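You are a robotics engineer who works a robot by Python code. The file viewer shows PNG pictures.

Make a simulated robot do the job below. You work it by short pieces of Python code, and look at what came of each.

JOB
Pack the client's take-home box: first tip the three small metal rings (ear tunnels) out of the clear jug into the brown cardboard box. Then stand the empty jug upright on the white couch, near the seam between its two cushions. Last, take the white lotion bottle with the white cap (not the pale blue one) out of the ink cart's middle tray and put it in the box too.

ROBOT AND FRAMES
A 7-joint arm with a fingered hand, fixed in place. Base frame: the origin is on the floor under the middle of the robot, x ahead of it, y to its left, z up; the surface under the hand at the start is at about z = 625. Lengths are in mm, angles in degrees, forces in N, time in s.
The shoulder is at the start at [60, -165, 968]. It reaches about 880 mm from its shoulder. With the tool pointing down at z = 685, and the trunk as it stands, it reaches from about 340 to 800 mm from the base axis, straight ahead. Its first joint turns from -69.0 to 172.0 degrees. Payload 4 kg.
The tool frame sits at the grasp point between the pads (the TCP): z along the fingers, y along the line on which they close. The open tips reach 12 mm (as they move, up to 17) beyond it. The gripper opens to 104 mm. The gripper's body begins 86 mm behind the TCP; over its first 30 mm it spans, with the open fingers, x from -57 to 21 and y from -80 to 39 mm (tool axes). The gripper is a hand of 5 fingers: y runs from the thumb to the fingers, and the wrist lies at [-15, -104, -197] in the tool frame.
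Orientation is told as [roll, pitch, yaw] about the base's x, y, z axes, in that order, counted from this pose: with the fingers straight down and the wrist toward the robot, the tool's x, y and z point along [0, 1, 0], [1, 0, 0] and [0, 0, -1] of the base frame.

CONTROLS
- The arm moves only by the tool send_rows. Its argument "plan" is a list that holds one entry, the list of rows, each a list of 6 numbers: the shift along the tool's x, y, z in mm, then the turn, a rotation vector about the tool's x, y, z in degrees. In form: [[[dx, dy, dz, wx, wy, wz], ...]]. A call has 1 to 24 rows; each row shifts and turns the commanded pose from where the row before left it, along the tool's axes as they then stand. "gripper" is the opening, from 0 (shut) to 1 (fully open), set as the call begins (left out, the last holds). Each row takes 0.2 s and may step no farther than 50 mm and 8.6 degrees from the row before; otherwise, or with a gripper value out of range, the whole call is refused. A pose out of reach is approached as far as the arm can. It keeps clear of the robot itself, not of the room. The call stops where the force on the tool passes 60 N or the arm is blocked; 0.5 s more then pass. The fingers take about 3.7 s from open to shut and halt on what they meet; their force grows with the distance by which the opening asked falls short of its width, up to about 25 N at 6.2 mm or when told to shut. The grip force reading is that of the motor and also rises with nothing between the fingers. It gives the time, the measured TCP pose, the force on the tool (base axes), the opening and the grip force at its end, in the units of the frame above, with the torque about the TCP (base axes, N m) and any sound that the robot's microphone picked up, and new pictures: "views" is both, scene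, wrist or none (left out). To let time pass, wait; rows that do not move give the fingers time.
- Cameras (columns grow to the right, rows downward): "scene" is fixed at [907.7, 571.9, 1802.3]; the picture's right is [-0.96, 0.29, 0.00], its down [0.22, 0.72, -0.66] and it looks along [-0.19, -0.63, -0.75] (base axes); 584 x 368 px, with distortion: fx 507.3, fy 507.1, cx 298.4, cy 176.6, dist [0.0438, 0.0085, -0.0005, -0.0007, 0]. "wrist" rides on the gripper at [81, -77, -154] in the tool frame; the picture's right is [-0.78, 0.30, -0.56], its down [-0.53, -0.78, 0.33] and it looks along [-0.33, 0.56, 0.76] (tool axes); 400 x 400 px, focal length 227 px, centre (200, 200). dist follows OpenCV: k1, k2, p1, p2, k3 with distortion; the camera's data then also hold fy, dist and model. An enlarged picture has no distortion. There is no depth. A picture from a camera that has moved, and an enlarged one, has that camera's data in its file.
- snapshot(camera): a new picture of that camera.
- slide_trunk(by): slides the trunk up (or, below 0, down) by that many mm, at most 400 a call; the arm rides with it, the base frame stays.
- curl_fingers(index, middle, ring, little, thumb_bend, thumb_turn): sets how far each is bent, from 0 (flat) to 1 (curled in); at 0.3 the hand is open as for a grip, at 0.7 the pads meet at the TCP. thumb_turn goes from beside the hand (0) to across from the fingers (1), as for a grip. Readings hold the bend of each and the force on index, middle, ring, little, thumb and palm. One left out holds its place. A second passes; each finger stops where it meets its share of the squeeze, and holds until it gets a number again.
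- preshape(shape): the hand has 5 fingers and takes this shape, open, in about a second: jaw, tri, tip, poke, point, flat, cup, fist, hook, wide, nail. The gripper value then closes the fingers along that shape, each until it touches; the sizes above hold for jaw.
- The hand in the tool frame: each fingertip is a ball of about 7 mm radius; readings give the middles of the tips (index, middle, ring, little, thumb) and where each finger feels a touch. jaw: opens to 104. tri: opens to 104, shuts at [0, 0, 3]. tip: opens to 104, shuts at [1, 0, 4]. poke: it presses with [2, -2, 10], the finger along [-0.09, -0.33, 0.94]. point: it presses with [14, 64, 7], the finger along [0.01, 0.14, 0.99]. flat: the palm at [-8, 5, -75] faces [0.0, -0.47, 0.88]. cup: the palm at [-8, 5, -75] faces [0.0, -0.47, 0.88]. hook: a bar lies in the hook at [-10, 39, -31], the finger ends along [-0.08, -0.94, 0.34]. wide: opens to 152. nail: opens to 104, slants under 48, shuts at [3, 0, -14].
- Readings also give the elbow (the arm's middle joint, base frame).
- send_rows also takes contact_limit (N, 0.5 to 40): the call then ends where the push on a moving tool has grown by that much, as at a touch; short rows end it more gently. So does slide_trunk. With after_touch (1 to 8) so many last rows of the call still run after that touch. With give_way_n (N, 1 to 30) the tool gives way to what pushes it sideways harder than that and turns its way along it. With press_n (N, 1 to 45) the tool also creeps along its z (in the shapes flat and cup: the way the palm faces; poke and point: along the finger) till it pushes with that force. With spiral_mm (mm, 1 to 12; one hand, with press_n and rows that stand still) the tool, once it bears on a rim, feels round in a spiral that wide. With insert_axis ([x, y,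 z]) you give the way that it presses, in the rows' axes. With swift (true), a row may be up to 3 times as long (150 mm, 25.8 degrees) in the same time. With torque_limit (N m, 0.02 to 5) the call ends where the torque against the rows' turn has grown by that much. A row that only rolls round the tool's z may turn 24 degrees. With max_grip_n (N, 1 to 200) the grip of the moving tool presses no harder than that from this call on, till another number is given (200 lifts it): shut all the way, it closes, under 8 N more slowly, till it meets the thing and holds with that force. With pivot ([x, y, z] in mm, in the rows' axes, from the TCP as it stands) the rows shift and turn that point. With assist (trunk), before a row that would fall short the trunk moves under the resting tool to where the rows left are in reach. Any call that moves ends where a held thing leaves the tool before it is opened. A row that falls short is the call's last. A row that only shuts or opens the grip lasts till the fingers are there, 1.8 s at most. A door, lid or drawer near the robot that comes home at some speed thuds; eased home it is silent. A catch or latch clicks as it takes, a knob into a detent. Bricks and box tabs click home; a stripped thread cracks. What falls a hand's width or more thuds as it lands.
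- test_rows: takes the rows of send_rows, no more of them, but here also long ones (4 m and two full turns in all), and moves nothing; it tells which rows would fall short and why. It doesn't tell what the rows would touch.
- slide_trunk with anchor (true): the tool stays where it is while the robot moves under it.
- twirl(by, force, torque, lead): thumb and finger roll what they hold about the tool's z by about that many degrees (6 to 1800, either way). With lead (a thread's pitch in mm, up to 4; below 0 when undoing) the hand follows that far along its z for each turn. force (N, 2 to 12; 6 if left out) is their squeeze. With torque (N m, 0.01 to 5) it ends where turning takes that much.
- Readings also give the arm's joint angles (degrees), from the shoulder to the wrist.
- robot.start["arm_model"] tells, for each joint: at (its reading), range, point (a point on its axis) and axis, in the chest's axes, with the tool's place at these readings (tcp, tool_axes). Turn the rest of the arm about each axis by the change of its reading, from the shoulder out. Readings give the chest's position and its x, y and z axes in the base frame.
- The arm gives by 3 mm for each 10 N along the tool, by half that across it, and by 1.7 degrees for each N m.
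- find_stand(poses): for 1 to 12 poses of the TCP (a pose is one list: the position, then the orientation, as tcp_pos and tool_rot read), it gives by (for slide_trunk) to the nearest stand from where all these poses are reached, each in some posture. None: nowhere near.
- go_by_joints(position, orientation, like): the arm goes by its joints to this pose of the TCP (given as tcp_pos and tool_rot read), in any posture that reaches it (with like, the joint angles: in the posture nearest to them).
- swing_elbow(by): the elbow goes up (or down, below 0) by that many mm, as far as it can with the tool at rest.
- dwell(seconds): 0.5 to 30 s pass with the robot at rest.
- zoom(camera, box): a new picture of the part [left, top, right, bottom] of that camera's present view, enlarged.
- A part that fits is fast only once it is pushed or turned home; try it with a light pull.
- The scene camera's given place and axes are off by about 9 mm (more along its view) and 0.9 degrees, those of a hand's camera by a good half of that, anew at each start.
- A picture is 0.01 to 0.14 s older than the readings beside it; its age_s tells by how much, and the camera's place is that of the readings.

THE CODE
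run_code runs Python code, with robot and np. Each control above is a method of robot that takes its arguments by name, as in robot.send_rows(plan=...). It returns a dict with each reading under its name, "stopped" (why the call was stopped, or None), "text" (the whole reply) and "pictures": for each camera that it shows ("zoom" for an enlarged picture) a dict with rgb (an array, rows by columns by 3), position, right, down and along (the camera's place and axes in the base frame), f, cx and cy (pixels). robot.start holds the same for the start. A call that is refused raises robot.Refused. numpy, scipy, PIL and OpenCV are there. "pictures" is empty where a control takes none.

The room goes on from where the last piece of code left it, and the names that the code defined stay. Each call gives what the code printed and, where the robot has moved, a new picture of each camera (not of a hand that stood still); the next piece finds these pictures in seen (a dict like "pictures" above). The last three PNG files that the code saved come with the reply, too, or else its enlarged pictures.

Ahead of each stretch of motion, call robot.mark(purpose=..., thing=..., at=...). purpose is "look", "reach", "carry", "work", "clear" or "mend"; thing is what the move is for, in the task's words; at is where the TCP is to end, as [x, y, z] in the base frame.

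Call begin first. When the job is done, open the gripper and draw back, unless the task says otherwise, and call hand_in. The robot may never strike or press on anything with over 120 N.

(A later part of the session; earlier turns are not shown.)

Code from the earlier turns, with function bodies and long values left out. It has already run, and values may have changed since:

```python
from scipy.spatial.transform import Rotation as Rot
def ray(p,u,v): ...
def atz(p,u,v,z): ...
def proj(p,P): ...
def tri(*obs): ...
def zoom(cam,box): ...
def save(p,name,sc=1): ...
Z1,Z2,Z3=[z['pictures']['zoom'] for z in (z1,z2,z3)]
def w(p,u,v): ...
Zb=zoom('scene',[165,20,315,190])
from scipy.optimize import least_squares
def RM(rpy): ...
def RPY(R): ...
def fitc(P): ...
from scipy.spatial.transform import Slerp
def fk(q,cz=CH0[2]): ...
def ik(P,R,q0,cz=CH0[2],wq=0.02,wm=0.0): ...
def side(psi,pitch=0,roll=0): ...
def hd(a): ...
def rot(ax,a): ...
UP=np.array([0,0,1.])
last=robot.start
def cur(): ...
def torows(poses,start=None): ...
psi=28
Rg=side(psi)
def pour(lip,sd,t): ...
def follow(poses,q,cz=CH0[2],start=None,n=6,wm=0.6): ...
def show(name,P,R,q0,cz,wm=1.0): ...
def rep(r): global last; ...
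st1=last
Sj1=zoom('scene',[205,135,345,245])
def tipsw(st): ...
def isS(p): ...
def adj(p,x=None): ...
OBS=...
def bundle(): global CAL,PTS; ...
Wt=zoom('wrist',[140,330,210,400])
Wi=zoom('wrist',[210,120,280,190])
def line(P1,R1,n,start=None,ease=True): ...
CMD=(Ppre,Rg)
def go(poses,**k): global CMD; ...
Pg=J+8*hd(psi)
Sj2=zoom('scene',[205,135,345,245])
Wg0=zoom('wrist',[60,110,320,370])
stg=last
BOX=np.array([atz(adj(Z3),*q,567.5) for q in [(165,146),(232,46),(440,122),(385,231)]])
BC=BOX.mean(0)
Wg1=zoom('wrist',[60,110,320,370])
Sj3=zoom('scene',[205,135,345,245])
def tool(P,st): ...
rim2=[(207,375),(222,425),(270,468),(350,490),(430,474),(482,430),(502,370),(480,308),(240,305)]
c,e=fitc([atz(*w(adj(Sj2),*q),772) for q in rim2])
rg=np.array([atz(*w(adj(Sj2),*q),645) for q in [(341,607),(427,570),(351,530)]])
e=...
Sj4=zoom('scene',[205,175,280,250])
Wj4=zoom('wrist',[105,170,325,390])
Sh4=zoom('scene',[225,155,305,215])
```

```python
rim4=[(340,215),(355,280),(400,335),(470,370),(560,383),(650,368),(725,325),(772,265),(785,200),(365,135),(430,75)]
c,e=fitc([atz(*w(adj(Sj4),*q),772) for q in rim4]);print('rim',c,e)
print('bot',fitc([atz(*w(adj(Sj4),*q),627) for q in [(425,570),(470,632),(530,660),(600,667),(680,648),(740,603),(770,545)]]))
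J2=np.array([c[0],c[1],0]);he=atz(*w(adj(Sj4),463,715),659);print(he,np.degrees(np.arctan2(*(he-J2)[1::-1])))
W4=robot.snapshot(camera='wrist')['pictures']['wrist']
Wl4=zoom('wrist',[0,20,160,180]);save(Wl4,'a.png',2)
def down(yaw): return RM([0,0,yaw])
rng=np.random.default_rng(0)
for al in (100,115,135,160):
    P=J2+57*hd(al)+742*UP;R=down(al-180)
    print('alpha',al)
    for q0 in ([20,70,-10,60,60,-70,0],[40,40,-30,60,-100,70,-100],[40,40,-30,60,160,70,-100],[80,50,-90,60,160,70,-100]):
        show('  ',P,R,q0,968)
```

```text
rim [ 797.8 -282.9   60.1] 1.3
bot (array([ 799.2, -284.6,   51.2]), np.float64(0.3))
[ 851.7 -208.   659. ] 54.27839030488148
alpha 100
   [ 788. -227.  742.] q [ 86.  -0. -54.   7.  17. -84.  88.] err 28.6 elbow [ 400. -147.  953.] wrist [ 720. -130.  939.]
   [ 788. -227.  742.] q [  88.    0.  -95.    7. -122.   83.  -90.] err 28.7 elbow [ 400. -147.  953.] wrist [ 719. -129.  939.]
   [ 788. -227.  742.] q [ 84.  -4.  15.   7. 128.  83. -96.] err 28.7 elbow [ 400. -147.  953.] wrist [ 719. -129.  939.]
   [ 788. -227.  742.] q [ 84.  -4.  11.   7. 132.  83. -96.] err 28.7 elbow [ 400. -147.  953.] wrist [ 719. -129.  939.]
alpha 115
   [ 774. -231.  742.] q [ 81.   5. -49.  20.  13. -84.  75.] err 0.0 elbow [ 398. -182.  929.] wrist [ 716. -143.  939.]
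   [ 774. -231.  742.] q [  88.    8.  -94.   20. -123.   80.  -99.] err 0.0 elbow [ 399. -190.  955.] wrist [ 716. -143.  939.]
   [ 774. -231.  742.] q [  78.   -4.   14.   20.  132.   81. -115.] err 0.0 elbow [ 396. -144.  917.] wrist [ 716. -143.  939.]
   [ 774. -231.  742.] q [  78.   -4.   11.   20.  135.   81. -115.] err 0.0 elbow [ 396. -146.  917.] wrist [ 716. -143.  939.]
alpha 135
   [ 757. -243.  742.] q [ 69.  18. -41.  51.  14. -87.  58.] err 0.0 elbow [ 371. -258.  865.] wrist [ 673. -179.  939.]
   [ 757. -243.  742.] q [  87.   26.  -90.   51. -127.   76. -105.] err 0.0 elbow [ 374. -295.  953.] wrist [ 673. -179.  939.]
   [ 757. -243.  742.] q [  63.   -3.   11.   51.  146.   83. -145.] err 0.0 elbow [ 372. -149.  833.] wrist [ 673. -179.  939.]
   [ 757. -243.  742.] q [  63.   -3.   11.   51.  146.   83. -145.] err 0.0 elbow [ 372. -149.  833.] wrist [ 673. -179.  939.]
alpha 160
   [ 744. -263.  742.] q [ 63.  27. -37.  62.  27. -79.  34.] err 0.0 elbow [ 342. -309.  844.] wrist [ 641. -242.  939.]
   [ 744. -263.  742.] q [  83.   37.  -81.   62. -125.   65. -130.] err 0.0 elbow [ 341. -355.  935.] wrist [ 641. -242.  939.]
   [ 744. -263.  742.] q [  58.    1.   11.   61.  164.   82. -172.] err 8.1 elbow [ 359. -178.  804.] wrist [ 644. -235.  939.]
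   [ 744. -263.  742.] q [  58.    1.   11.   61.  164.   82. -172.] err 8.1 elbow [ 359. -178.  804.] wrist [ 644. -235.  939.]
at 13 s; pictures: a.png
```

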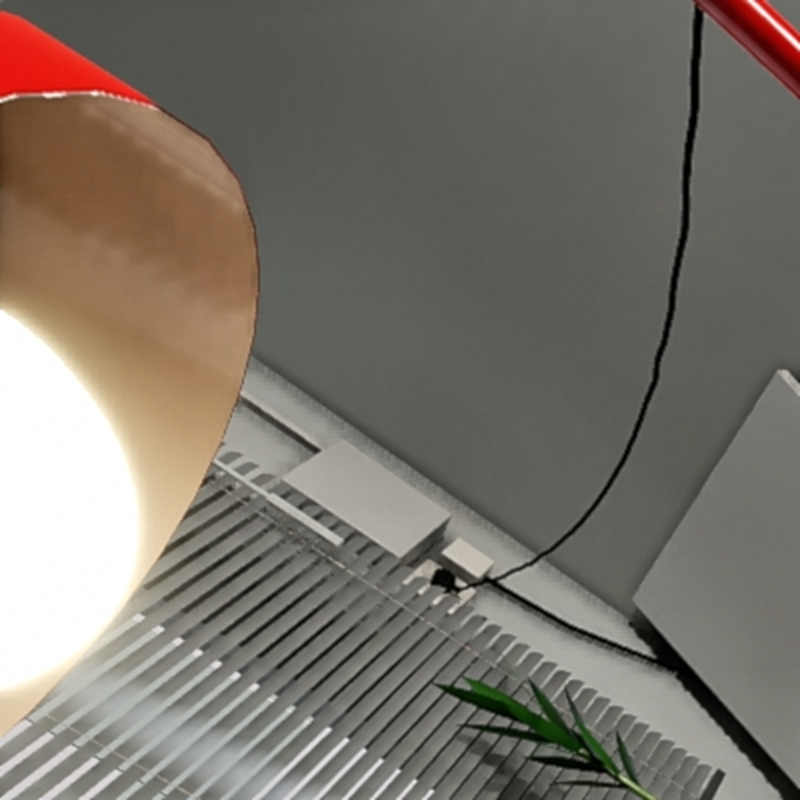

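```python
lo=[w(adj(Wl4),*q) for q in [(0,97),(80,93),(155,107),(215,148),(250,215),(260,290),(243,390),(210,475),(150,570),(80,660),(0,738)]]+[w(adj(Zb),*q) for q in [(267,575),(285,635),(340,677),(410,692),(480,680),(540,638),(569,570)]]
def fl(x):
    n=np.array([x[4],x[5],1]);n/=np.linalg.norm(n);r=[]
    for ob in lo:
        o,d=ray(*ob);P=o+d*((x[:3]-o)@n)/(d@n);r.append(np.linalg.norm(P-x[:3])-x[3])
    return r
r=least_squares(fl,[875,-295,945,80,0,0]);LAMP=r.x;print('lamp',r.x.round(2).tolist(),np.abs(r.fun).max())
print('ring',tri(w(adj(Sj4),620,523),w(adj(Wj4),570,567)))
def pour2(lip,sd,t,off):
    # off: pour direction measured from tool y toward tool -x
    Rb=down(sd+off);lt=np.array([0,57,-30.])+60*np.array([-np.sin(np.radians(off)),np.cos(np.radians(off)),0])
    R=rot(np.cross(UP,hd(sd)),t)@Rb
    return np.array(lip)-R@lt,R
al=130;Pp=J2+57*hd(al)+742*UP;Rp=down(al-180)
qq=show('pinch',Pp,Rp,[70,30,-50,50,30,-87,58],968)
for off in (0,30):
  for sd in (-70,-100,-135,-165):
    print(off,sd)
    follow([(Pp+[-20,0,40],Rp)]+[pour2([285,-425,z],sd,t,off) for z,t in ((790,0),(640,60),(570,100),(550,130))],qq,968,start=(Pp,Rp))
```

```text
lamp [873.93, -297.56, 938.84, 79.37, -0.0, -0.0] 5.217765066196151
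ring (array([ 794.4, -266.8,  646.4]), [1.0, 1.0])
pinch [ 761. -239.  742.] q [ 76.  20. -59.  46.  27. -86.  69.] err 0.0 elbow [ 379. -263.  899.] wrist [ 682. -169.  939.]
0 -70
[ 741. -239.  782.] q [ 79.  24. -61.  56.  32. -92.  71.] err 0.0 elbow [ 373. -289.  914.] wrist [ 662. -169.  979.]
[ 245. -315.  760.] q [  42.   89.  -43.  144.   66. -114.  121.] err 78.1 elbow [  85. -505.  962.] wrist [ 286. -254.  966.]
[ 256. -346.  726.] q [ 42. 112. -65. 118. 119. -70.  70.] err 0.0 elbow [  -5. -488. 1054.] wrist [ 283. -462.  915.]
[ 282. -416.  690.] q [  38.   84.  -72.   66.  144. -105.   40.] err 0.0 elbow [  97. -501.  930.] wrist [ 340. -621.  759.]
[ 303. -474.  659.] q [  46.   74.  -98.   51.  164. -115.   31.] err 94.2 elbow [ 140. -486.  886.] wrist [ 321. -630.  665.]
0 -100
[ 741. -239.  782.] q [ 79.  24. -61.  56.  32. -92.  71.] err 0.0 elbow [ 373. -289.  914.] wrist [ 662. -169.  979.]
[ 305. -310.  760.] q [ 121.   73. -127.  142.   82. -115.  165.] err 0.0 elbow [ 166. -485. 1018.] wrist [ 309. -204.  957.]
[ 300. -342.  726.] q [ 107.  114. -111.  121.  103.  -82.  107.] err 0.0 elbow [ -55. -482.  924.] wrist [ 264. -456.  915.]
[ 287. -416.  690.] q [ 108.  105. -140.   80.  152.  -86.   55.] err 0.0 elbow [  -5. -497.  931.] wrist [ 235. -623.  759.]
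[ 276. -476.  659.] q [ 156.  133. -147.   61.  135. -115.   71.] err 65.7 elbow [ -17. -421.  757.] wrist [ 184. -648.  653.]
0 -135
[ 741. -239.  782.] q [ 79.  24. -61.  56.  32. -92.  71.] err 0.0 elbow [ 373. -289.  914.] wrist [ 662. -169.  979.]
[ 368. -342.  760.] q [ 134.   59. -147.  113.  102. -103.  172.] err 24.7 elbow [ 203. -451. 1083.] wrist [ 443. -277.  962.]
[ 345. -365.  726.] q [ 122.  120. -120.  126.   90.  -79.  143.] err 0.0 elbow [ -67. -468.  877.] wrist [ 250. -439.  915.]
[ 292. -418.  690.] q [ 121.  138. -130.  101.  129.  -68.   88.] err 0.0 elbow [-141. -403.  830.] wrist [ 131. -558.  759.]
[ 248. -462.  659.] q [ 140.  143. -142.   69.  148.  -94.   66.] err 0.0 elbow [ -95. -381.  755.] wrist [  83. -606.  612.]
0 -165
[ 741. -239.  782.] q [ 79.  24. -61.  56.  32. -92.  71.] err 0.0 elbow [ 373. -289.  914.] wrist [ 662. -169.  979.]
[ 398. -395.  760.] q [ 126.   57. -147.   84.  115. -107.  172.] err 52.4 elbow [ 229. -442. 1069.] wrist [ 525. -392.  956.]
[ 367. -403.  726.] q [ 154.  135. -133.  129.   67. -100.  169.] err 0.0 elbow [ -28. -414.  753.] wrist [ 248. -419.  915.]
[ 294. -423.  690.] q [ 108.  147. -132.  120.  127.  -30.  100.] err 0.0 elbow [-199. -363.  869.] wrist [  85. -463.  759.]
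[ 235. -439.  659.] q [ 124.  147. -144.   88.  164.  -63.   55.] err 56.1 elbow [-161. -360.  797.] wrist [  47. -533.  625.]
30 -70
[ 741. -239.  782.] q [ 79.  24. -61.  56.  32. -92.  71.] err 0.0 elbow [ 373. -289.  914.] wrist [ 662. -169.  979.]
[ 221. -332.  760.] q [ 13. 147. -57. 144.  51. -17. 101.] err 90.4 elbow [  11. -364. 1240.] wrist [ 186. -372.  971.]
[ 231. -359.  720.] q [ 47. 120. -81. 117. 135. -55.  24.] err 0.0 elbow [ -49. -471. 1072.] wrist [ 214. -503.  890.]
[ 255. -425.  683.] q [  2.  89. -50.  67. 164. -96.   6.] err 0.4 elbow [  74. -505.  947.] wrist [ 265. -643.  730.]
[ 274. -479.  653.] q [  -1.   70.  -37.   48.  164. -115.   21.] err 74.1 elbow [  75. -480.  840.] wrist [ 254. -647.  633.]
30 -100
[ 741. -239.  782.] q [ 79.  24. -61.  56.  32. -92.  71.] err 0.0 elbow [ 373. -289.  914.] wrist [ 662. -169.  979.]
[ 276. -312.  760.] q [  76.   85.  -77.  144.   64. -115.  124.] err 55.2 elbow [ 110. -502.  960.] wrist [ 292. -237.  963.]
[ 271. -341.  720.] q [ 61. 124. -92. 128. 119. -40.  62.] err 0.0 elbow [ -93. -458. 1051.] wrist [ 184. -457.  890.]
[ 259. -410.  683.] q [ 105.  116. -139.   86.  158.  -74.   26.] err 0.0 elbow [ -69. -476.  917.] wrist [ 158. -604.  730.]
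[ 249. -467.  653.] q [ 158.  137. -147.   51.  138. -115.   44.] err 12.6 elbow [ -13. -405.  738.] wrist [ 144. -648.  598.]
30 -135
[ 741. -239.  782.] q [ 79.  24. -61.  56.  32. -92.  71.] err 0.0 elbow [ 373. -289.  914.] wrist [ 662. -169.  979.]
[ 342. -328.  760.] q [ 117.   71. -123.  133.   81. -115.  162.] err 0.0 elbow [ 175. -482. 1015.] wrist [ 355. -223.  957.]
[ 322. -348.  720.] q [ 105.  129. -116.  139.   72.  -56.  127.] err 0.0 elbow [-132. -440.  908.] wrist [ 184. -393.  890.]
[ 272. -397.  683.] q [ 114.  147. -133.  110.  137.  -47.   52.] err 0.0 elbow [-188. -362.  844.] wrist [  79. -499.  730.]
[ 231. -438.  653.] q [ 130.  147. -147.   79.  164.  -77.   31.] err 9.1 elbow [-141. -359.  774.] wrist [  45. -545.  591.]
30 -165
[ 741. -239.  782.] q [ 79.  24. -61.  56.  32. -92.  71.] err 0.0 elbow [ 373. -289.  914.] wrist [ 662. -169.  979.]
[ 383. -369.  760.] q [ 133.   60. -147.  111.   99. -104.  172.] err 6.1 elbow [ 202. -454. 1078.] wrist [ 449. -289.  959.]
[ 356. -377.  720.] q [ 130.  129. -133.  143.   47.  -78.  164.] err 0.0 elbow [ -87. -437.  826.] wrist [ 214. -347.  890.]
[ 288. -395.  683.] q [ 103.  147. -145.  128.   63.    5.  133.] err 0.1 elbow [-208. -360.  889.] wrist [  69. -386.  730.]
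[ 232. -410.  653.] q [ 102.  147. -147.  113.   31.   41.  172.] err 83.5 elbow [-210. -359.  895.] wrist [  16. -440.  683.]
at 13 s; pictures: none, as the robot has not moved
```

```python
J2=np.array([798.5,-284,0.])
al=145;beta=22
Rv=down(al-180)
Rp=rot(Rv[:,0],-5)@rot(Rv[:,1],-beta)@Rv
print(Rp.round(2).tolist())
Pp=J2+56.5*hd(al)+737*UP+Rv[:,0]*2
Ppp=Pp-Rp[:,2]*40+UP*28
qq=show('pinch',Pp,Rp,[60,25,-40,45,10,-80,50],968)
qpp=show('prepinch',Ppp,Rp,qq,968)
qc=np.array(last['joint angles'])
Pb=CMD[0]-55*hd(psi)+45*UP
qb=show('back',Pb,Rg,qc,968,wm=0.1)
def handpts(op=1.0):
    pts=[]
    def seg(a,b,r,n=4):
        for s_ in np.linspace(0,1,n): pts.append([*(np.array(a)*(1-s_)+np.array(b)*s_),r])
    for x,dz in ((6,0),(-11,0),(-28,-4),(-45,-20)):
        ty=7+76*op;tz=4-18*op**3
        pip=[x,32+30*op,-35-17*op+dz/2];seg([x,25,-79+dz/2],pip,10);seg(pip,[x,ty,tz+dz],9)
    ty=-8-76*op;tz=3-18*op**3
    seg([0,-28,-96],[0,-25-19*op,-55],16);seg([0,-25-19*op,-55],[0,ty,tz],10)
    for x in (5,-15,-40): seg([x,15,-88],[x*.8-3,-40,-120],18)
    seg([-15,-50,-125],[-15,-75,-158],33,3);pts.append([-15,-104,-197,48]);pts.append([81,-77,-154,24]);seg([15,-75,-158],[81,-77,-154],10)
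    return np.array(pts)
def jugclear(p,r,op):
    H=handpts(op);h=H[:,:3]@r.T+p
    rr=np.linalg.norm(h[:,:2]-J2[:2],axis=1)
    d=np.hypot(rr-(50+10*(np.minimum(h[:,2],772)-626)/146),np.maximum(h[:,2]-772,0))-H[:,3]
    ds=np.linalg.norm(h-(J2+73*hd(-126)+771*UP),axis=1)-H[:,3]
    dl=np.hypot(np.maximum(np.linalg.norm(h[:,:2]-LAMP[:2],axis=1)-80,0),np.maximum(930-h[:,2],0))-H[:,3]
    return d.min().round(),ds.min().round(),dl.min().round()
for p,r in line(Pb,Rg,4,CMD): print(p,jugclear(p,r,1))
for s_ in np.linspace(0,1,11):
    p,r,pts=fk(qb+(qpp-qb)*s_);print(round(s_,1),p,jugclear(p,r,1))
for (p,r),op in zip(line(Pp,Rp,5,(Ppp,Rp)),(.95,.85,.75,.65,.5)): print(p,jugclear(p,r,op))
LT=Rp.T@(J2+72*hd(-126)+771*UP-Pp);print(LT)
def pour3(lip,t,yaw=0,sd=-106):
    R=rot(UP,yaw)@rot(np.cross(UP,hd(sd)),t)@Rp
    return np.array(lip)-R@LT,R
for yaw in (0,-15):
    follow([(Pp+[-25,0,40],Rp),pour3([520,-400,790],15,yaw/2),pour3([330,-470,690],55,yaw),pour3([290,-455,600],90,yaw),pour3([290,-440,565],120,yaw),pour3([290,-440,570],135,yaw)],qq,968,start=(Pp,Rp))
```

```text
[[0.56, 0.82, -0.15], [0.74, -0.57, -0.35], [-0.37, 0.09, -0.92]]
pinch [ 753. -250.  737.] q [ 73.  13. -51.  41.   7. -88.  45.] err 0.0 elbow [ 384. -224.  881.] wrist [ 689. -132.  916.]
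prepinch [ 759. -236.  802.] q [ 81.  11. -55.  38.  11. -91.  43.] err 0.0 elbow [ 394. -213.  924.] wrist [ 695. -118.  981.]
back [ 737. -334.  795.] q [ 34.  49. -37.  83. 149.  27.  -1.] err 0.0 elbow [ 203. -415.  787.] wrist [ 513. -335.  780.]
[ 775.2 -313.8  759.1] (np.float64(15.0), np.float64(34.0), np.float64(161.0))
[ 760.8 -321.5  772.5] (np.float64(25.0), np.float64(47.0), np.float64(152.0))
[ 746.4 -329.1  785.9] (np.float64(39.0), np.float64(57.0), np.float64(146.0))
[ 736.5 -334.4  795. ] (np.float64(50.0), np.float64(63.0), np.float64(143.0))
0.0 [ 736.5 -334.4  795.6] (np.float64(51.0), np.float64(64.0), np.float64(143.0))
0.1 [ 755.4 -275.   815.6] (np.float64(17.0), np.float64(17.0), np.float64(88.0))
0.2 [ 766.9 -215.2  818.3] (np.float64(7.0), np.float64(31.0), np.float64(74.0))
0.3 [ 773.5 -162.7  805. ] (np.float64(7.0), np.float64(72.0), np.float64(79.0))
0.4 [ 777.4 -124.5  780.2] (np.float64(5.0), np.float64(104.0), np.float64(105.0))
0.5 [ 780.2 -105.3  751.1] (np.float64(14.0), np.float64(122.0), np.float64(125.0))
0.6 [ 782.6 -106.8  726.2] (np.float64(19.0), np.float64(132.0), np.float64(122.0))
0.7 [ 783.9 -127.1  713.9] (np.float64(14.0), np.float64(133.0), np.float64(109.0))
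0.8 [ 782.4 -160.9  721. ] (np.float64(2.0), np.float64(123.0), np.float64(103.0))
0.9 [ 775.2 -200.2  750.8] (np.float64(-2.0), np.float64(104.0), np.float64(75.0))
1.0 [ 759.3 -235.8  802.5] (np.float64(45.0), np.float64(90.0), np.float64(31.0))
[ 758.4 -238.   792.1] (np.float64(37.0), np.float64(79.0), np.float64(40.0))
[ 757.1 -241.1  777.5] (np.float64(31.0), np.float64(63.0), np.float64(52.0))
[ 755.6 -244.6  761.4] (np.float64(32.0), np.float64(50.0), np.float64(66.0))
[ 754.3 -247.8  746.9] (np.float64(25.0), np.float64(38.0), np.float64(78.0))
[ 753.4 -250.   737. ] (np.float64(15.0), np.float64(33.0), np.float64(87.0))
[-79.5  58.    0.8]
[ 728. -250.  777.] q [ 73.  18. -52.  54.  10. -97.  45.] err 0.0 elbow [ 377. -255.  884.] wrist [ 664. -132.  956.]
[ 519. -302.  780.] q [  54.   57.  -43.  115.   39. -109.   67.] err 0.0 elbow [ 228. -443.  864.] wrist [ 441. -232.  977.]
[ 325. -387.  743.] q [ 56. 123. -81. 128.  99. -27.  46.] err 0.0 elbow [ -79. -460. 1065.] wrist [ 209. -449.  924.]
[ 272. -415.  688.] q [ 104.  130. -126.  103.  143.  -52.   -3.] err 0.0 elbow [-137. -436.  906.] wrist [ 132. -560.  784.]
[ 259. -446.  658.] q [ 137.  137. -142.   74.  149.  -82.   -2.] err 0.0 elbow [ -93. -406.  782.] wrist [ 112. -615.  652.]
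[ 252. -469.  656.] q [ 151.  142. -141.   58.  147.  -98.    6.] err 0.0 elbow [ -50. -386.  733.] wrist [ 108. -630.  598.]
[ 728. -250.  777.] q [ 73.  18. -52.  54.  10. -97.  45.] err 0.0 elbow [ 377. -255.  884.] wrist [ 664. -132.  956.]
[ 532. -303.  780.] q [  56.   53.  -44.  111.   35. -114.   71.] err 0.0 elbow [ 247. -427.  858.] wrist [ 463. -223.  977.]
[ 346. -388.  743.] q [ 46. 122. -73. 133.  68. -26.  92.] err 0.0 elbow [ -54. -463. 1086.] wrist [ 218. -418.  924.]
[ 283. -411.  688.] q [ 19. 115. -92. 113.  60.  46. 104.] err 0.0 elbow [  18. -481. 1089.] wrist [ 110. -516.  784.]
[ 258. -438.  658.] q [ 12.  93. -99.  86.  62.  85. 117.] err 0.0 elbow [  57. -505.  967.] wrist [  73. -563.  652.]
[ 246. -458.  656.] q [  3.  83. -92.  73.  65. 101. 127.] err 0.0 elbow [  62. -500.  909.] wrist [  65. -576.  598.]
at 13 s; pictures: none, as the robot has not moved
```

```python
al=155;beta=22
Rv=down(al-180)
Rp=rot(Rv[:,0],-5)@rot(Rv[:,1],-beta)@Rv
Pp=J2+56.5*hd(al)+737*UP+Rv[:,0]*2
Ppp=Pp-Rp[:,2]*40+UP*24+8*hd(al)
qq=show('pinch',Pp,Rp,[60,30,-50,50,30,-80,35],968,wm=.3)
qpp=show('prepinch',Ppp,Rp,qq,968,wm=.3)
def bez(C,s_):
    C=[np.array(c,float) for c in C]
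    while len(C)>1: C=[a*(1-s_)+b*s_ for a,b in zip(C,C[1:])]
    return C[0]
C=[CMD[0],CMD[0]-95*hd(psi)+45*UP,Ppp+50*hd(190)+55*UP,Ppp]
poses=[];qs=[]
N=22
for s_ in np.linspace(0,1,N+1)[1:]:
    ql=qc+(qpp-qc)*s_
    ql[5]=bez([qc[5],0,-20,qpp[5]],s_)
    P=bez(C,s_)
    r=least_squares(lambda x:np.r_[fk(np.r_[x,ql[4:]],968)[0]-P,0.1*(x-ql[:4])],ql[:4]);q=np.r_[r.x,ql[4:]]
    p,R,pts=fk(q,968);poses.append((P,R));qs.append(q);print(P,q.round(),RPY(R).round(),jugclear(P,R,1))
poses[-1]=(Ppp,Rp)
rows=np.array(torows(poses,CMD));print(np.linalg.norm(rows[:,3:],axis=1))
LT=Rp.T@(J2+72*hd(-126)+771*UP-Pp);print(LT)
print(robot.test_rows(plan=[torows(poses+[(Pp,Rp)],CMD)])['text'])
```

```text
pinch [ 748. -258.  737.] q [ 71.  21. -57.  54.  16. -85.  42.] err 0.0 elbow [ 370. -272.  875.] wrist [ 664. -153.  916.]
prepinch [ 744. -240.  798.] q [ 76.  20. -57.  56.  18. -92.  40.] err 0.0 elbow [ 378. -267.  902.] wrist [ 660. -135.  977.]
[ 774.1 -313.7  756.2] [ 37.  39. -34.  69. 130.  18.   4.] [ 88.  -6. -59.] (np.float64(18.0), np.float64(34.0), np.float64(155.0))
[ 764.1 -317.2  762.5] [ 36.  42. -34.  71. 124.  15.   5.] [ 85. -11. -56.] (np.float64(28.0), np.float64(40.0), np.float64(142.0))
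[ 755.  -319.1  768.8] [ 35.  45. -35.  73. 119.  12.   7.] [ 82. -16. -53.] (np.float64(38.0), np.float64(47.0), np.float64(129.0))
[ 746.9 -319.6  775.1] [ 36.  48. -36.  74. 114.   9.   9.] [ 78. -20. -49.] (np.float64(44.0), np.float64(50.0), np.float64(116.0))
[ 739.7 -318.7  781.2] [ 36.  50. -36.  76. 108.   6.  10.] [ 73. -25. -44.] (np.float64(48.0), np.float64(53.0), np.float64(104.0))
[ 733.3 -316.7  787.2] [ 37.  53. -37.  77. 103.   3.  12.] [ 68. -28. -39.] (np.float64(52.0), np.float64(56.0), np.float64(92.0))
[ 727.9 -313.7  792.8] [ 39.  55. -39.  78.  98.  -1.  14.] [ 62. -31. -33.] (np.float64(55.0), np.float64(59.0), np.float64(82.0))
[ 723.3 -309.8  798.2] [ 41.  56. -40.  80.  92.  -4.  16.] [ 55. -33. -28.] (np.float64(60.0), np.float64(63.0), np.float64(72.0))
[ 719.6 -305.2  803.1] [ 43.  58. -41.  81.  87.  -8.  17.] [ 48. -35. -22.] (np.float64(65.0), np.float64(68.0), np.float64(64.0))
[ 716.8 -300.   807.6] [ 45.  59. -43.  82.  82. -12.  19.] [ 42. -35. -16.] (np.float64(71.0), np.float64(74.0), np.float64(58.0))
[ 714.8 -294.2  811.5] [ 48.  59. -44.  84.  76. -16.  21.] [ 35. -35. -11.] (np.float64(77.0), np.float64(81.0), np.float64(53.0))
[ 713.6 -288.2  814.8] [ 50.  59. -45.  85.  71. -21.  23.] [ 28. -35.  -6.] (np.float64(84.0), np.float64(87.0), np.float64(51.0))
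[ 713.2 -282.   817.4] [ 53.  59. -46.  86.  66. -26.  24.] [ 22. -33.  -2.] (np.float64(89.0), np.float64(94.0), np.float64(49.0))
[ 713.6 -275.7  819.2] [ 55.  58. -47.  87.  60. -31.  26.] [ 16. -31.   1.] (np.float64(94.0), np.float64(100.0), np.float64(46.0))
[ 714.8 -269.5  820.2] [ 58.  56. -48.  88.  55. -37.  28.] [ 11. -29.   3.] (np.float64(96.0), np.float64(105.0), np.float64(42.0))
[ 716.8 -263.5  820.3] [ 60.  54. -50.  88.  50. -43.  29.] [  5. -27.   4.] (np.float64(93.0), np.float64(110.0), np.float64(38.0))
[ 719.6 -257.9  819.4] [ 62.  51. -51.  89.  44. -50.  31.] [  0. -24.   4.] (np.float64(88.0), np.float64(113.0), np.float64(36.0))
[ 723.1 -252.7  817.5] [ 65.  48. -52.  88.  39. -57.  33.] [ -4. -22.   3.] (np.float64(81.0), np.float64(114.0), np.float64(34.0))
[ 727.3 -248.3  814.5] [ 67.  44. -54.  86.  34. -65.  35.] [ -9. -19.   0.] (np.float64(74.0), np.float64(114.0), np.float64(34.0))
[ 732.3 -244.5  810.2] [ 69.  39. -55.  82.  28. -73.  36.] [-13. -15.  -4.] (np.float64(65.0), np.float64(110.0), np.float64(33.0))
[ 737.9 -241.7  804.8] [ 72.  32. -57.  75.  23. -82.  38.] [-17. -11. -12.] (np.float64(55.0), np.float64(103.0), np.float64(36.0))
[ 744.3 -240.   797.9] [ 76.  20. -57.  56.  18. -92.  40.] [-22.  -5. -25.] (np.float64(44.0), np.float64(87.0), np.float64(40.0))
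[ 6.5  6.4  6.5  6.6  6.7  6.7  6.6  6.4  6.2  5.9  5.7  5.5  5.4  5.3  5.3  5.4  5.6  6.   6.7  7.9 10.  16.1]
[-78.7  45.6  -0.7]
every row is in reach
fingertips at the last pose, as now bent (base frame): [[827.0, -283.0, 755.0], [820.0, -297.0, 760.0], [813.0, -309.0, 770.0], [802.0, -315.0, 796.0], [674.0, -217.0, 743.0]]
at 13 s; pictures: scene, wrist
```

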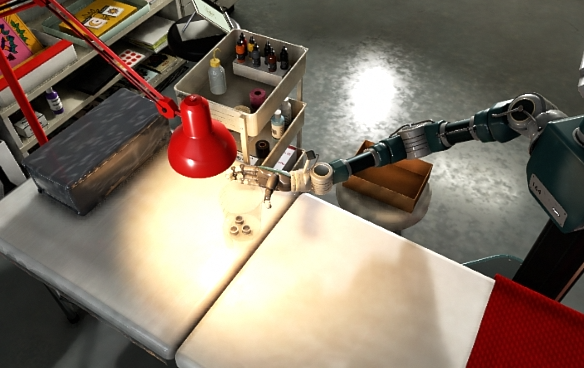

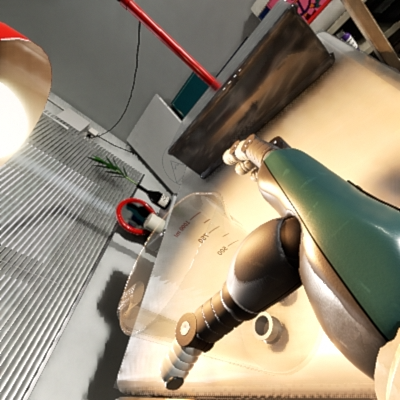

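```python
def rbez(Rs,s_):
    Rs=[Rot.from_matrix(r) for r in Rs]
    while len(Rs)>1: Rs=[a*Rot.from_rotvec((a.inv()*b).as_rotvec()*s_) for a,b in zip(Rs,Rs[1:])]
    return Rs[0].as_matrix()
def curve(Cs,Rs,n,e=0.4):
    ss=np.linspace(0,1,n+1)[1:];ss=(1-e)*ss+e*(3*ss**2-2*ss**3)
    return [(bez(Cs,s_),rbez(Rs,s_)) for s_ in ss]
C=[CMD[0],CMD[0]-105*hd(psi)+35*UP,Ppp+60*hd(180)+25*UP,Ppp]
poses=curve(C,[Rg,RM([62,-31,-33]),RM([10,-28,-3]),Rp],22,0.15)
q=qc
for P,R in poses:
    q,e=ik(P,R,q,968,wq=0.1,wm=0.3);print(P,RPY(R).round(),q.round(),round(e,1),[float(v) for v in jugclear(P,R,1)])
rows=np.array(torows(poses,CMD));print(np.linalg.norm(rows[:,3:],axis=1))
print(robot.test_rows(plan=[torows(poses+[(Pp,Rp)],CMD)])['text'])
```

```text
[ 774.5 -313.6  754.2] [ 88.  -4. -60.] [ 37.  39. -34.  70. 133.  18.   1.] 0.0 [17.0, 34.0, 158.0]
[ 764.2 -317.4  758.5] [ 85.  -8. -57.] [ 36.  43. -36.  72. 133.  16.  -0.] 0.0 [28.0, 40.0, 149.0]
[ 754.6 -319.7  763. ] [ 81. -12. -54.] [ 37.  46. -38.  74. 133.  15.  -2.] 0.0 [39.0, 46.0, 140.0]
[ 745.5 -320.6  767.5] [ 77. -16. -51.] [ 38.  50. -42.  76. 135.  14.  -5.] 0.1 [43.0, 48.0, 130.0]
[ 737.2 -320.   772.1] [ 73. -19. -47.] [ 41.  54. -47.  79. 138.  13.  -9.] 0.1 [44.0, 47.0, 121.0]
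[ 729.7 -318.1  776.7] [ 68. -22. -44.] [ 45.  58. -54.  81. 142.  13. -13.] 0.1 [45.0, 47.0, 112.0]
[ 723.2 -315.   781.1] [ 62. -25. -40.] [ 52.  62. -62.  83. 148.  14. -19.] 0.2 [47.0, 47.0, 103.0]
[ 717.7 -310.7  785.4] [ 56. -26. -36.] [ 60.  64. -73.  86. 156.  15. -28.] 0.2 [49.0, 48.0, 96.0]
[ 713.2 -305.4  789.4] [ 50. -28. -32.] [ 72.  66. -87.  88. 164.  16. -34.] 0.3 [51.0, 49.0, 89.0]
[ 709.7 -299.4  793.1] [ 43. -28. -28.] [  94.   65. -113.   90.  164.   19.  -29.] 0.7 [53.0, 51.0, 83.0]
[ 707.4 -292.7  796.5] [ 36. -28. -24.] [ 113.   58. -138.   92.  164.   21.  -21.] 0.5 [55.0, 55.0, 78.0]
[ 706.2 -285.8  799.4] [ 30. -27. -21.] [ 119.   54. -147.   92.  164.   22.  -19.] 11.9 [58.0, 59.0, 74.0]
[ 706.  -278.7  801.8] [ 23. -26. -18.] [ 118.   52. -147.   90.  164.   20.  -22.] 33.5 [62.0, 64.0, 70.0]
[ 706.9 -271.7  803.7] [ 17. -24. -16.] [ 118.   51. -147.   89.  164.   19.  -24.] 56.4 [65.0, 69.0, 67.0]
[ 708.8 -265.   805.1] [ 11. -22. -15.] [ 117.   49. -147.   86.  164.   17.  -26.] 80.4 [68.0, 74.0, 64.0]
[ 711.6 -258.8  805.8] [  6. -19. -15.] [ 116.   47. -147.   83.  164.   15.  -28.] 105.1 [71.0, 78.0, 61.0]
[ 715.4 -253.3  806. ] [  1. -17. -15.] [ 114.   45. -147.   79.  164.   11.  -28.] 130.4 [73.0, 82.0, 59.0]
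[ 719.9 -248.6  805.5] [ -4. -14. -16.] [ 113.   42. -147.   72.  164.    5.  -27.] 155.8 [68.0, 84.0, 53.0]
[ 725.2 -244.8  804.5] [ -9. -12. -17.] [ 122.   26. -147.   79.   72.  -45.   80.] 1.0 [63.0, 86.0, 48.0]
[ 731.1 -242.1  802.8] [-14.  -9. -19.] [ 120.   22. -146.   73.   78.  -50.   75.] 0.1 [57.0, 87.0, 44.0]
[ 737.5 -240.5  800.6] [-18.  -7. -22.] [ 116.   18. -145.   65.   83.  -56.   69.] 0.1 [50.0, 88.0, 42.0]
[ 744.3 -240.   797.9] [-22.  -5. -25.] [ 112.   14. -144.   56.   87.  -62.   63.] 0.1 [44.0, 87.0, 40.0]
[5.4 5.5 5.7 5.8 5.8 5.9 5.9 5.9 5.9 5.9 5.9 5.9 5.9 5.9 5.9 5.9 5.9 5.9 5.9 5.8 5.8 5.7]
would fall short: row 12, 13, 14, 15, 16, 17, 18, 19, 20, 21, 22, 23 (row 12: joint 3, 5 at its end (1 is at the shoulder); short by 5.0 mm and 3.0 degrees; another posture of the arm reaches the last pose; with assist the robot looks for a place from which the rows are in reach)
fingertips at the last pose, as now bent (base frame): [[827.0, -283.0, 755.0], [820.0, -297.0, 760.0], [813.0, -309.0, 770.0], [803.0, -315.0, 796.0], [674.0, -217.0, 743.0]]
at 13 s; pictures: scene, wrist
```

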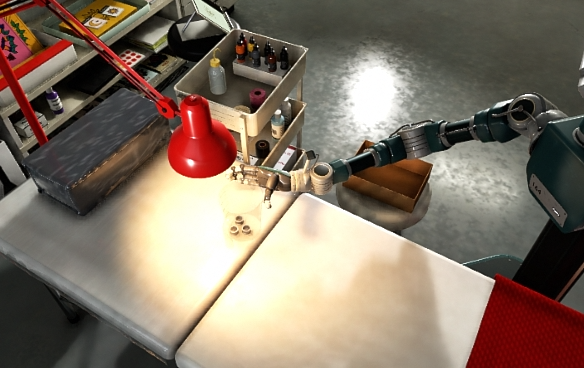

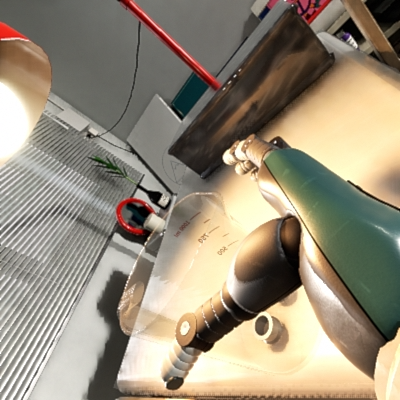

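```python
fine=[]
for s_ in np.linspace(0,1,81):
    ql=qc+(qpp-qc)*s_
    ql[5]=bez([qc[5],-5,-50,qpp[5]],s_);ql[4]=bez([qc[4],100,35,qpp[4]],s_)
    P=bez(C,s_)
    r=least_squares(lambda x:np.r_[fk(np.r_[x,ql[4:]],968)[0]-P,0.1*(x-ql[:4])],ql[:4]);q=np.r_[r.x,ql[4:]]
    fine.append((P,fk(q,968)[1]))
fine[0]=CMD;fine[-1]=(Ppp,Rp)
def resample(fine,n,e=0.2,k=4.0):
    Rs=Rot.from_matrix([f[1] for f in fine]);Ps=np.array([f[0] for f in fine])
    d=np.r_[0,np.cumsum(np.hypot(np.degrees((Rs[:-1].inv()*Rs[1:]).magnitude()),np.linalg.norm(np.diff(Ps,axis=0),axis=1)/k)+1e-6)];d/=d[-1]
    ss=np.linspace(0,1,n+1)[1:];ss=np.clip((1-e)*ss+e*(3*ss**2-2*ss**3),0,1);sl=Slerp(d,Rs)
    return [(np.array([np.interp(s_,d,Ps[:,i]) for i in range(3)]),sl(s_).as_matrix()) for s_ in ss]
poses=resample(fine,22)
cl=np.array([jugclear(P,R,1) for P,R in poses]);print(cl.T)
rows=np.array(torows(poses,CMD));print(np.linalg.norm(rows[:,3:],axis=1))
tx=robot.test_rows(plan=[torows(poses+[(Pp,Rp)],CMD)])['text'];print(tx)
if tx.startswith('every') and cl[:,2].min()>30 and cl[2:,:2].min()>25:
    robot.mark(purpose='mend',thing='clear jug, new grip on its wall',at=Pp.round().tolist())
    go(poses)
    st5=last;Wj5=zoom('wrist',[60,140,300,380]);save(Wj5,'a.png',2)
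```

```text
[[ 17.  27.  37.  41.  40.  41.  42.  44.  46.  50.  56.  63.  70.  75.  71.  67.  62.  58.  53.  49.  46.  44.]
 [ 33.  39.  44.  47.  47.  47.  48.  49.  50.  54.  60.  67.  76.  86.  94. 101. 104. 105. 102.  98.  93.  87.]
 [159. 149. 139. 129. 119. 109. 100.  92.  85.  79.  74.  71.  68.  59.  53.  48.  44.  41.  40.  40.  40.  40.]]
[5.1 5.6 6.1 6.4 6.8 7.  7.2 7.4 7.5 7.6 7.6 7.5 7.5 7.4 7.2 7.1 6.9 6.8 6.6 6.4 6.1 5.8]
every row is in reach
fingertips at the last pose, as now bent (base frame): [[827.0, -283.0, 755.0], [820.0, -297.0, 760.0], [813.0, -309.0, 770.0], [802.0, -315.0, 796.0], [674.0, -217.0, 743.0]]
stopped None | time_s 18.6 | tcp_pos [742.9, -238.7, 799.0] | tool_rot [-22.0, -4.8, -24.8] | ft_force [0.0, 0.4, -0.6] | moment [-0.02, -0.02, 0.01] | gripper_width 151.4 | finger_force 0.0 | finger forces [0.0, 0.0, 0.0, 0.1, 0.1, 0.1] | fingertips [[6.2, 83.5, -14.4], [-10.7, 82.9, -12.9], [-26.8, 82.1, -17.4], [-46.3, 77.9, -37.4], [-0.4, -84.0, -15.0]] | joint angles [79.5, 22.4, -64.6, 57.9, 24.1, -91.6, 43.4] | elbow [374.9, -278.4, 917.4] | chest position [4.5, -1.7, 967.9] | {"joints allow a turn about the tool's z of": [40.0, -80.0]}
at 19 s; pictures: scene, wrist, a.png
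```

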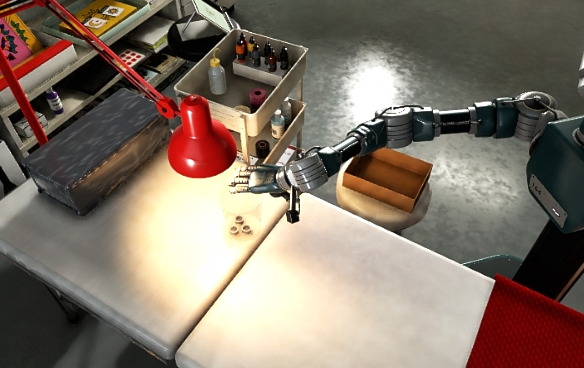

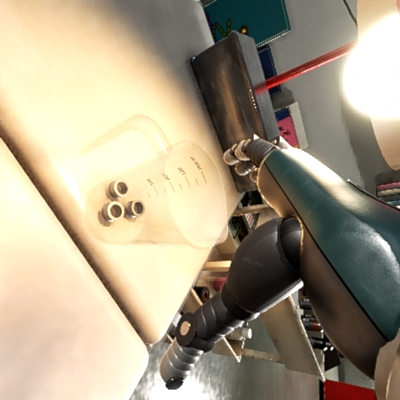

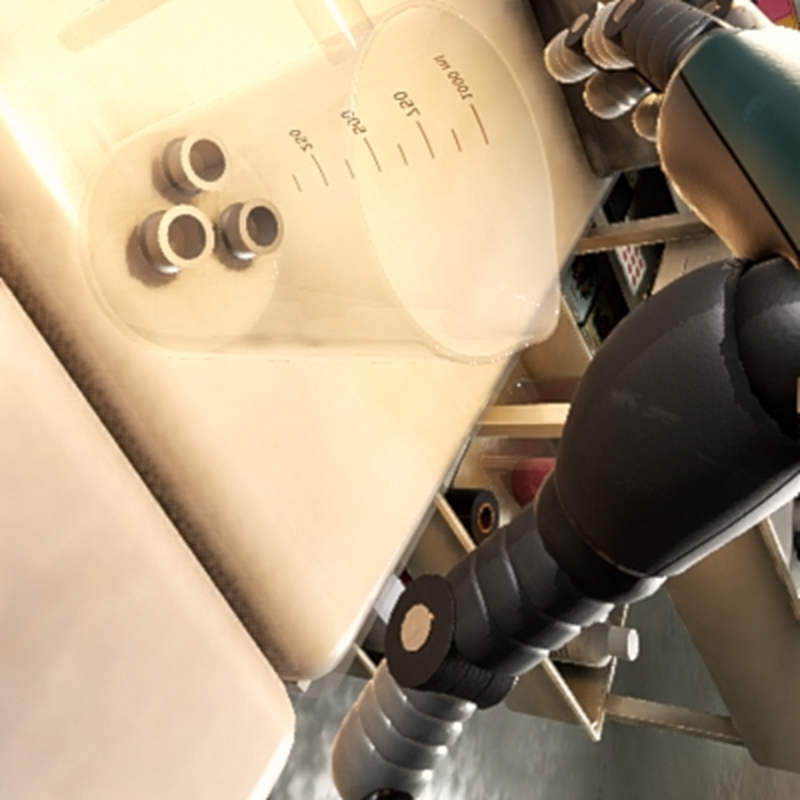

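```python
OBS['rA2']=[w(Sj4,498,534),w(Wj5,206,160)]
OBS['rB2']=[w(Sj4,620,523),w(Wj4,570,567),w(Wj5,185,237)]
OBS['rC2']=[w(Sj4,550,432),w(Wj5,261,227)]
OBS['wcap'].append(w(Wj5,632,644));OBS['midc'].append(w(Wj5,597,739))
bundle()
rim5=[(351,110),(358,190),(385,280),(430,345),(470,360),(365,40),(410,3),(470,20),(520,90),(548,185)]
for z in (770,772,774): print(z,fitc([atz(*w(adj(Wj5),*q),z) for q in rim5]),fitc([atz(*w(adj(Sj4),*q),z) for q in rim4]))
print(atz(*w(adj(Wj5),553,333),771))
```

```text
cal [6.79, 1.34, -18.96, 0.23, 0.11, -0.53, -0.96, 0.74, 6.14, -0.65, 0.17, 0.24] cost 8.418212462701215
ringA (array([ 802.9, -294.5,  643.9]), [0.2, 0.2, 0.3])
ringB (array([ 765.1, -305.1,  643.8]), [0.3, 0.3, 0.5])
ringC (array([ 792.5, -333.1,  643.4]), [0.5, 0.8, 0.3])
spout (array([ 767.8, -380.4,  770.5]), [0.1, 0.6, 0.4])
hend (array([ 810.6, -221.5,  657.8]), [0.7, 0.7, 1.3])
wcap (array([ 512. , -879.2,  561.9]), [1.8, 0.8, 1.5])
bcap (array([ 558.5, -812.8,  563.9]), [0.6, 0.6])
midc (array([ 423.2, -884.1,  515.7]), [0.6, 0.2, 0.6])
lowc (array([ 424.3, -887. ,  250.2]), [1.8, 1.8])
boxt (array([ 426.5, -455.5,  567.1]), [0.2, 0.2])
boxb (array([ 426.9, -455. ,  498.7]), [0.1, 0.1])
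rA2 (array([ 829.7, -271.9,  646.3]), [0.3, 0.3])
rB2 (array([ 795.4, -266.4,  645. ]), [0.8, 0.7, 0.5])
rC2 (array([ 807.8, -304.2,  645.2]), [0.2, 0.2])
770 (array([ 800.5, -283. ,   58.6]), np.float64(1.8)) (array([ 798.1, -283.4,   60.4]), np.float64(1.3))
772 (array([ 799.3, -279.9,   57.7]), np.float64(1.8)) (array([ 798.4, -281.7,   60.3]), np.float64(1.3))
774 (array([ 798.1, -276.9,   56.8]), np.float64(1.8)) (array([ 798.6, -280.1,   60.2]), np.float64(1.3))
[ 754.5 -335.7  771. ]
at 19 s; pictures: none, as the robot has not moved
```

```python
J2=np.array([799.5,-283,0.])
Pp=J2+56*hd(al)+736*UP+Rv[:,0]*3
robot.mark(purpose='reach',thing='clear jug',at=Pp.round().tolist())
go(line(Pp,Rp,7,CMD)+[(Pp,Rp)]*6,gripper=0.0,max_grip_n=200)
if last['gripper_width']>8 or last['finger_force']<15: go([CMD]*2,gripper=0.0)
st6=last;Wj6=zoom('wrist',[20,100,320,400]);save(Wj6,'a.png',2)
Sj6=zoom('scene',[205,150,325,250]);save(Sj6,'b.png',2)
```

```text
stopped None | time_s 21.8 | tcp_pos [750.4, -256.7, 737.5] | tool_rot [-22.1, -4.9, -25.0] | ft_force [0.0, -0.7, -0.3] | moment [-0.01, 0.03, -0.02] | gripper_width 61.6 | finger_force 0.1 | finger forces [0.0, 0.1, 0.0, 0.0, 0.0, 0.0] | fingertips [[5.7, 32.4, 4.0], [-11.1, 33.7, 4.1], [-26.9, 34.4, -0.4], [-42.2, 44.3, -13.1], [0.4, -42.3, 3.0]] | joint angles [74.6, 22.4, -64.9, 54.0, 21.7, -84.7, 45.2] | elbow [374.4, -278.1, 891.2] | chest position [4.6, -1.8, 967.9] | {'mean force': [-0.07, 0.19, -0.15], "joints allow a turn about the tool's z of": [40.0, -70.0]}
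stopped None | time_s 22.8 | tcp_pos [750.4, -256.7, 737.5] | tool_rot [-22.1, -4.9, -25.0] | ft_force [-0.3, -0.3, 0.5] | moment [-0.01, -0.01, 0.01] | gripper_width 29.6 | finger_force 0.0 | finger forces [0.0, 0.1, 0.1, 0.1, 0.0, 0.0] | fingertips [[6.0, 15.7, 3.7], [-10.3, 19.5, 4.3], [-26.9, 17.9, 0.0], [-42.3, 26.9, -12.7], [0.0, -28.2, 2.6]] | joint angles [74.6, 22.4, -64.9, 54.0, 21.7, -84.7, 45.2] | elbow [374.4, -278.1, 891.2] | chest position [4.6, -1.8, 967.9] | {'mean force': [0.31, 0.15, -0.13], "joints allow a turn about the tool's z of": [40.0, -70.0]}
at 23 s; pictures: scene, wrist, a.png, b.png
```

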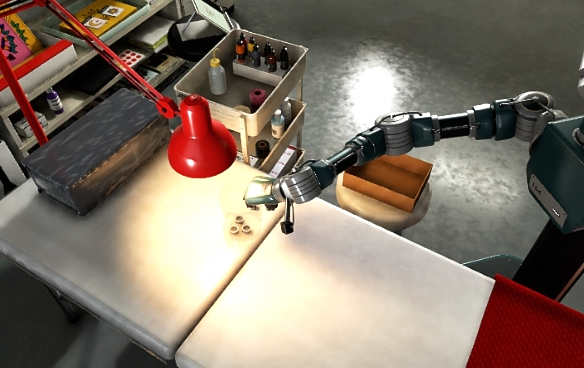

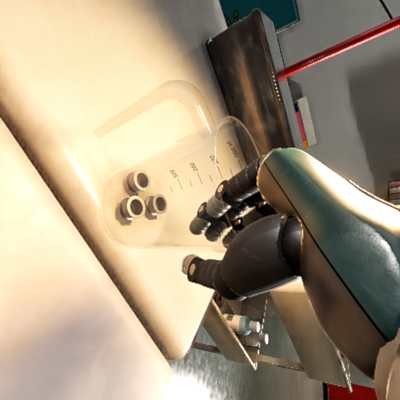

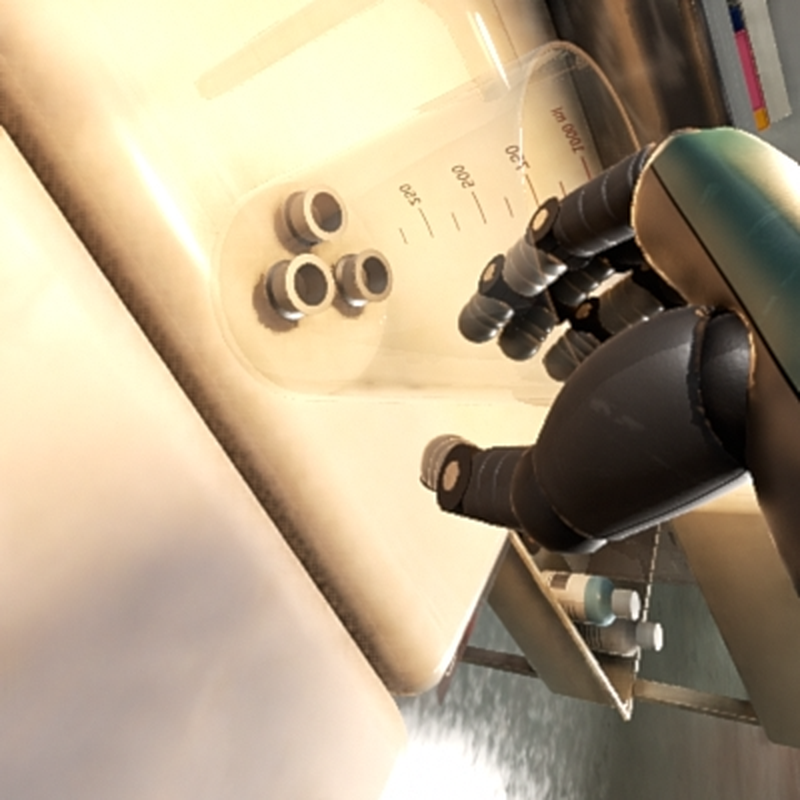

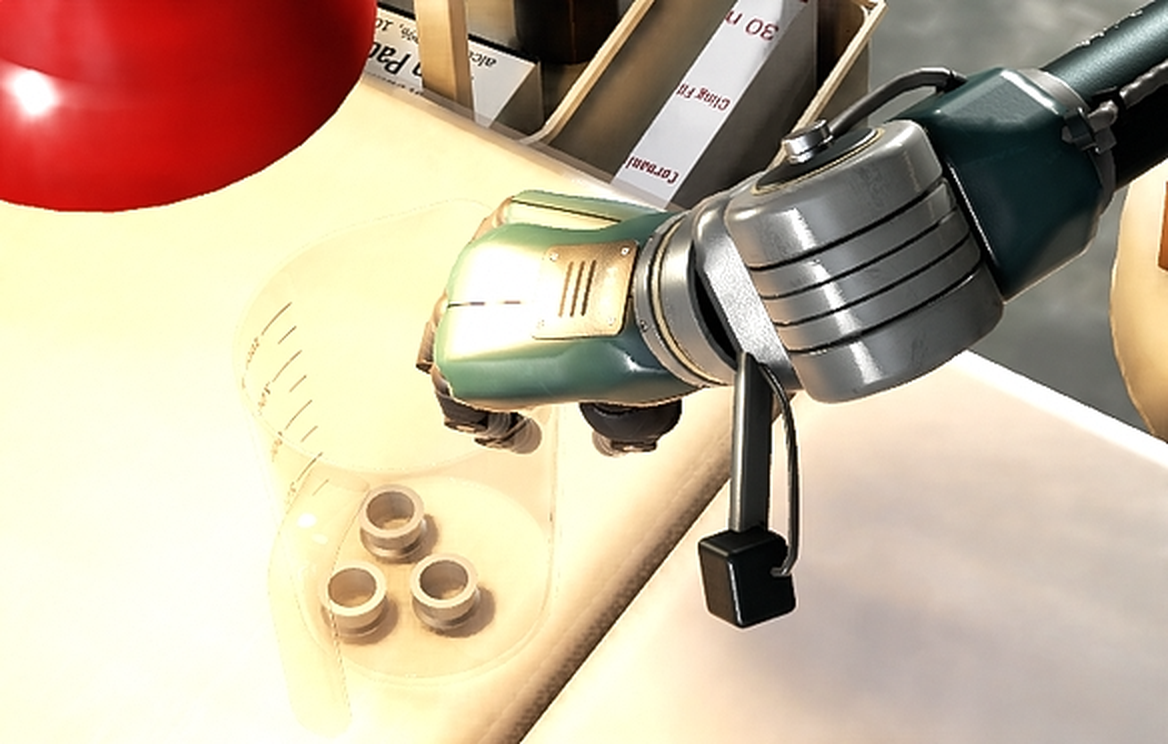

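```python
go([CMD]*5)
st6=last;Wj6b=zoom('wrist',[20,60,320,360]);save(Wj6b,'a.png',2)
Sj6=zoom('scene',[205,150,325,250]);save(Sj6,'b.png',2)
Wc6=zoom('wrist',[195,290,285,380]);save(Wc6,'c.png',2)
```

```text
stopped None | time_s 25.0 | tcp_pos [750.3, -256.7, 735.7] | tool_rot [-22.1, -4.7, -25.2] | ft_force [-0.9, 0.1, 0.2] | moment [0.02, 0.03, 0.01] | gripper_width 0.0 | finger_force 17.5 | finger forces [11.2, 3.0, 0.5, 1.0, 15.9, 0.0] | fingertips [[4.2, 3.2, 3.4], [-10.8, 3.2, 3.5], [-27.6, 8.6, -0.5], [-41.4, 10.8, -12.3], [0.4, -9.3, 2.8]] | joint angles [74.6, 22.3, -64.9, 53.8, 21.8, -84.7, 45.1] | elbow [372.8, -279.9, 887.2] | chest position [4.8, -1.8, 967.8] | {'mean force': [0.1, -0.34, 0.34], 'touch': [[3.3, -1.5, 3.5], [-11.0, -2.4, 3.3], [-29.4, 2.2, 1.0], [-44.8, 7.2, -11.0], [-1.3, -5.1, 3.2]], "joints allow a turn about the tool's z of": [40.0, -70.0]}
at 25 s; pictures: scene, wrist, a.png, b.png, c.png
```

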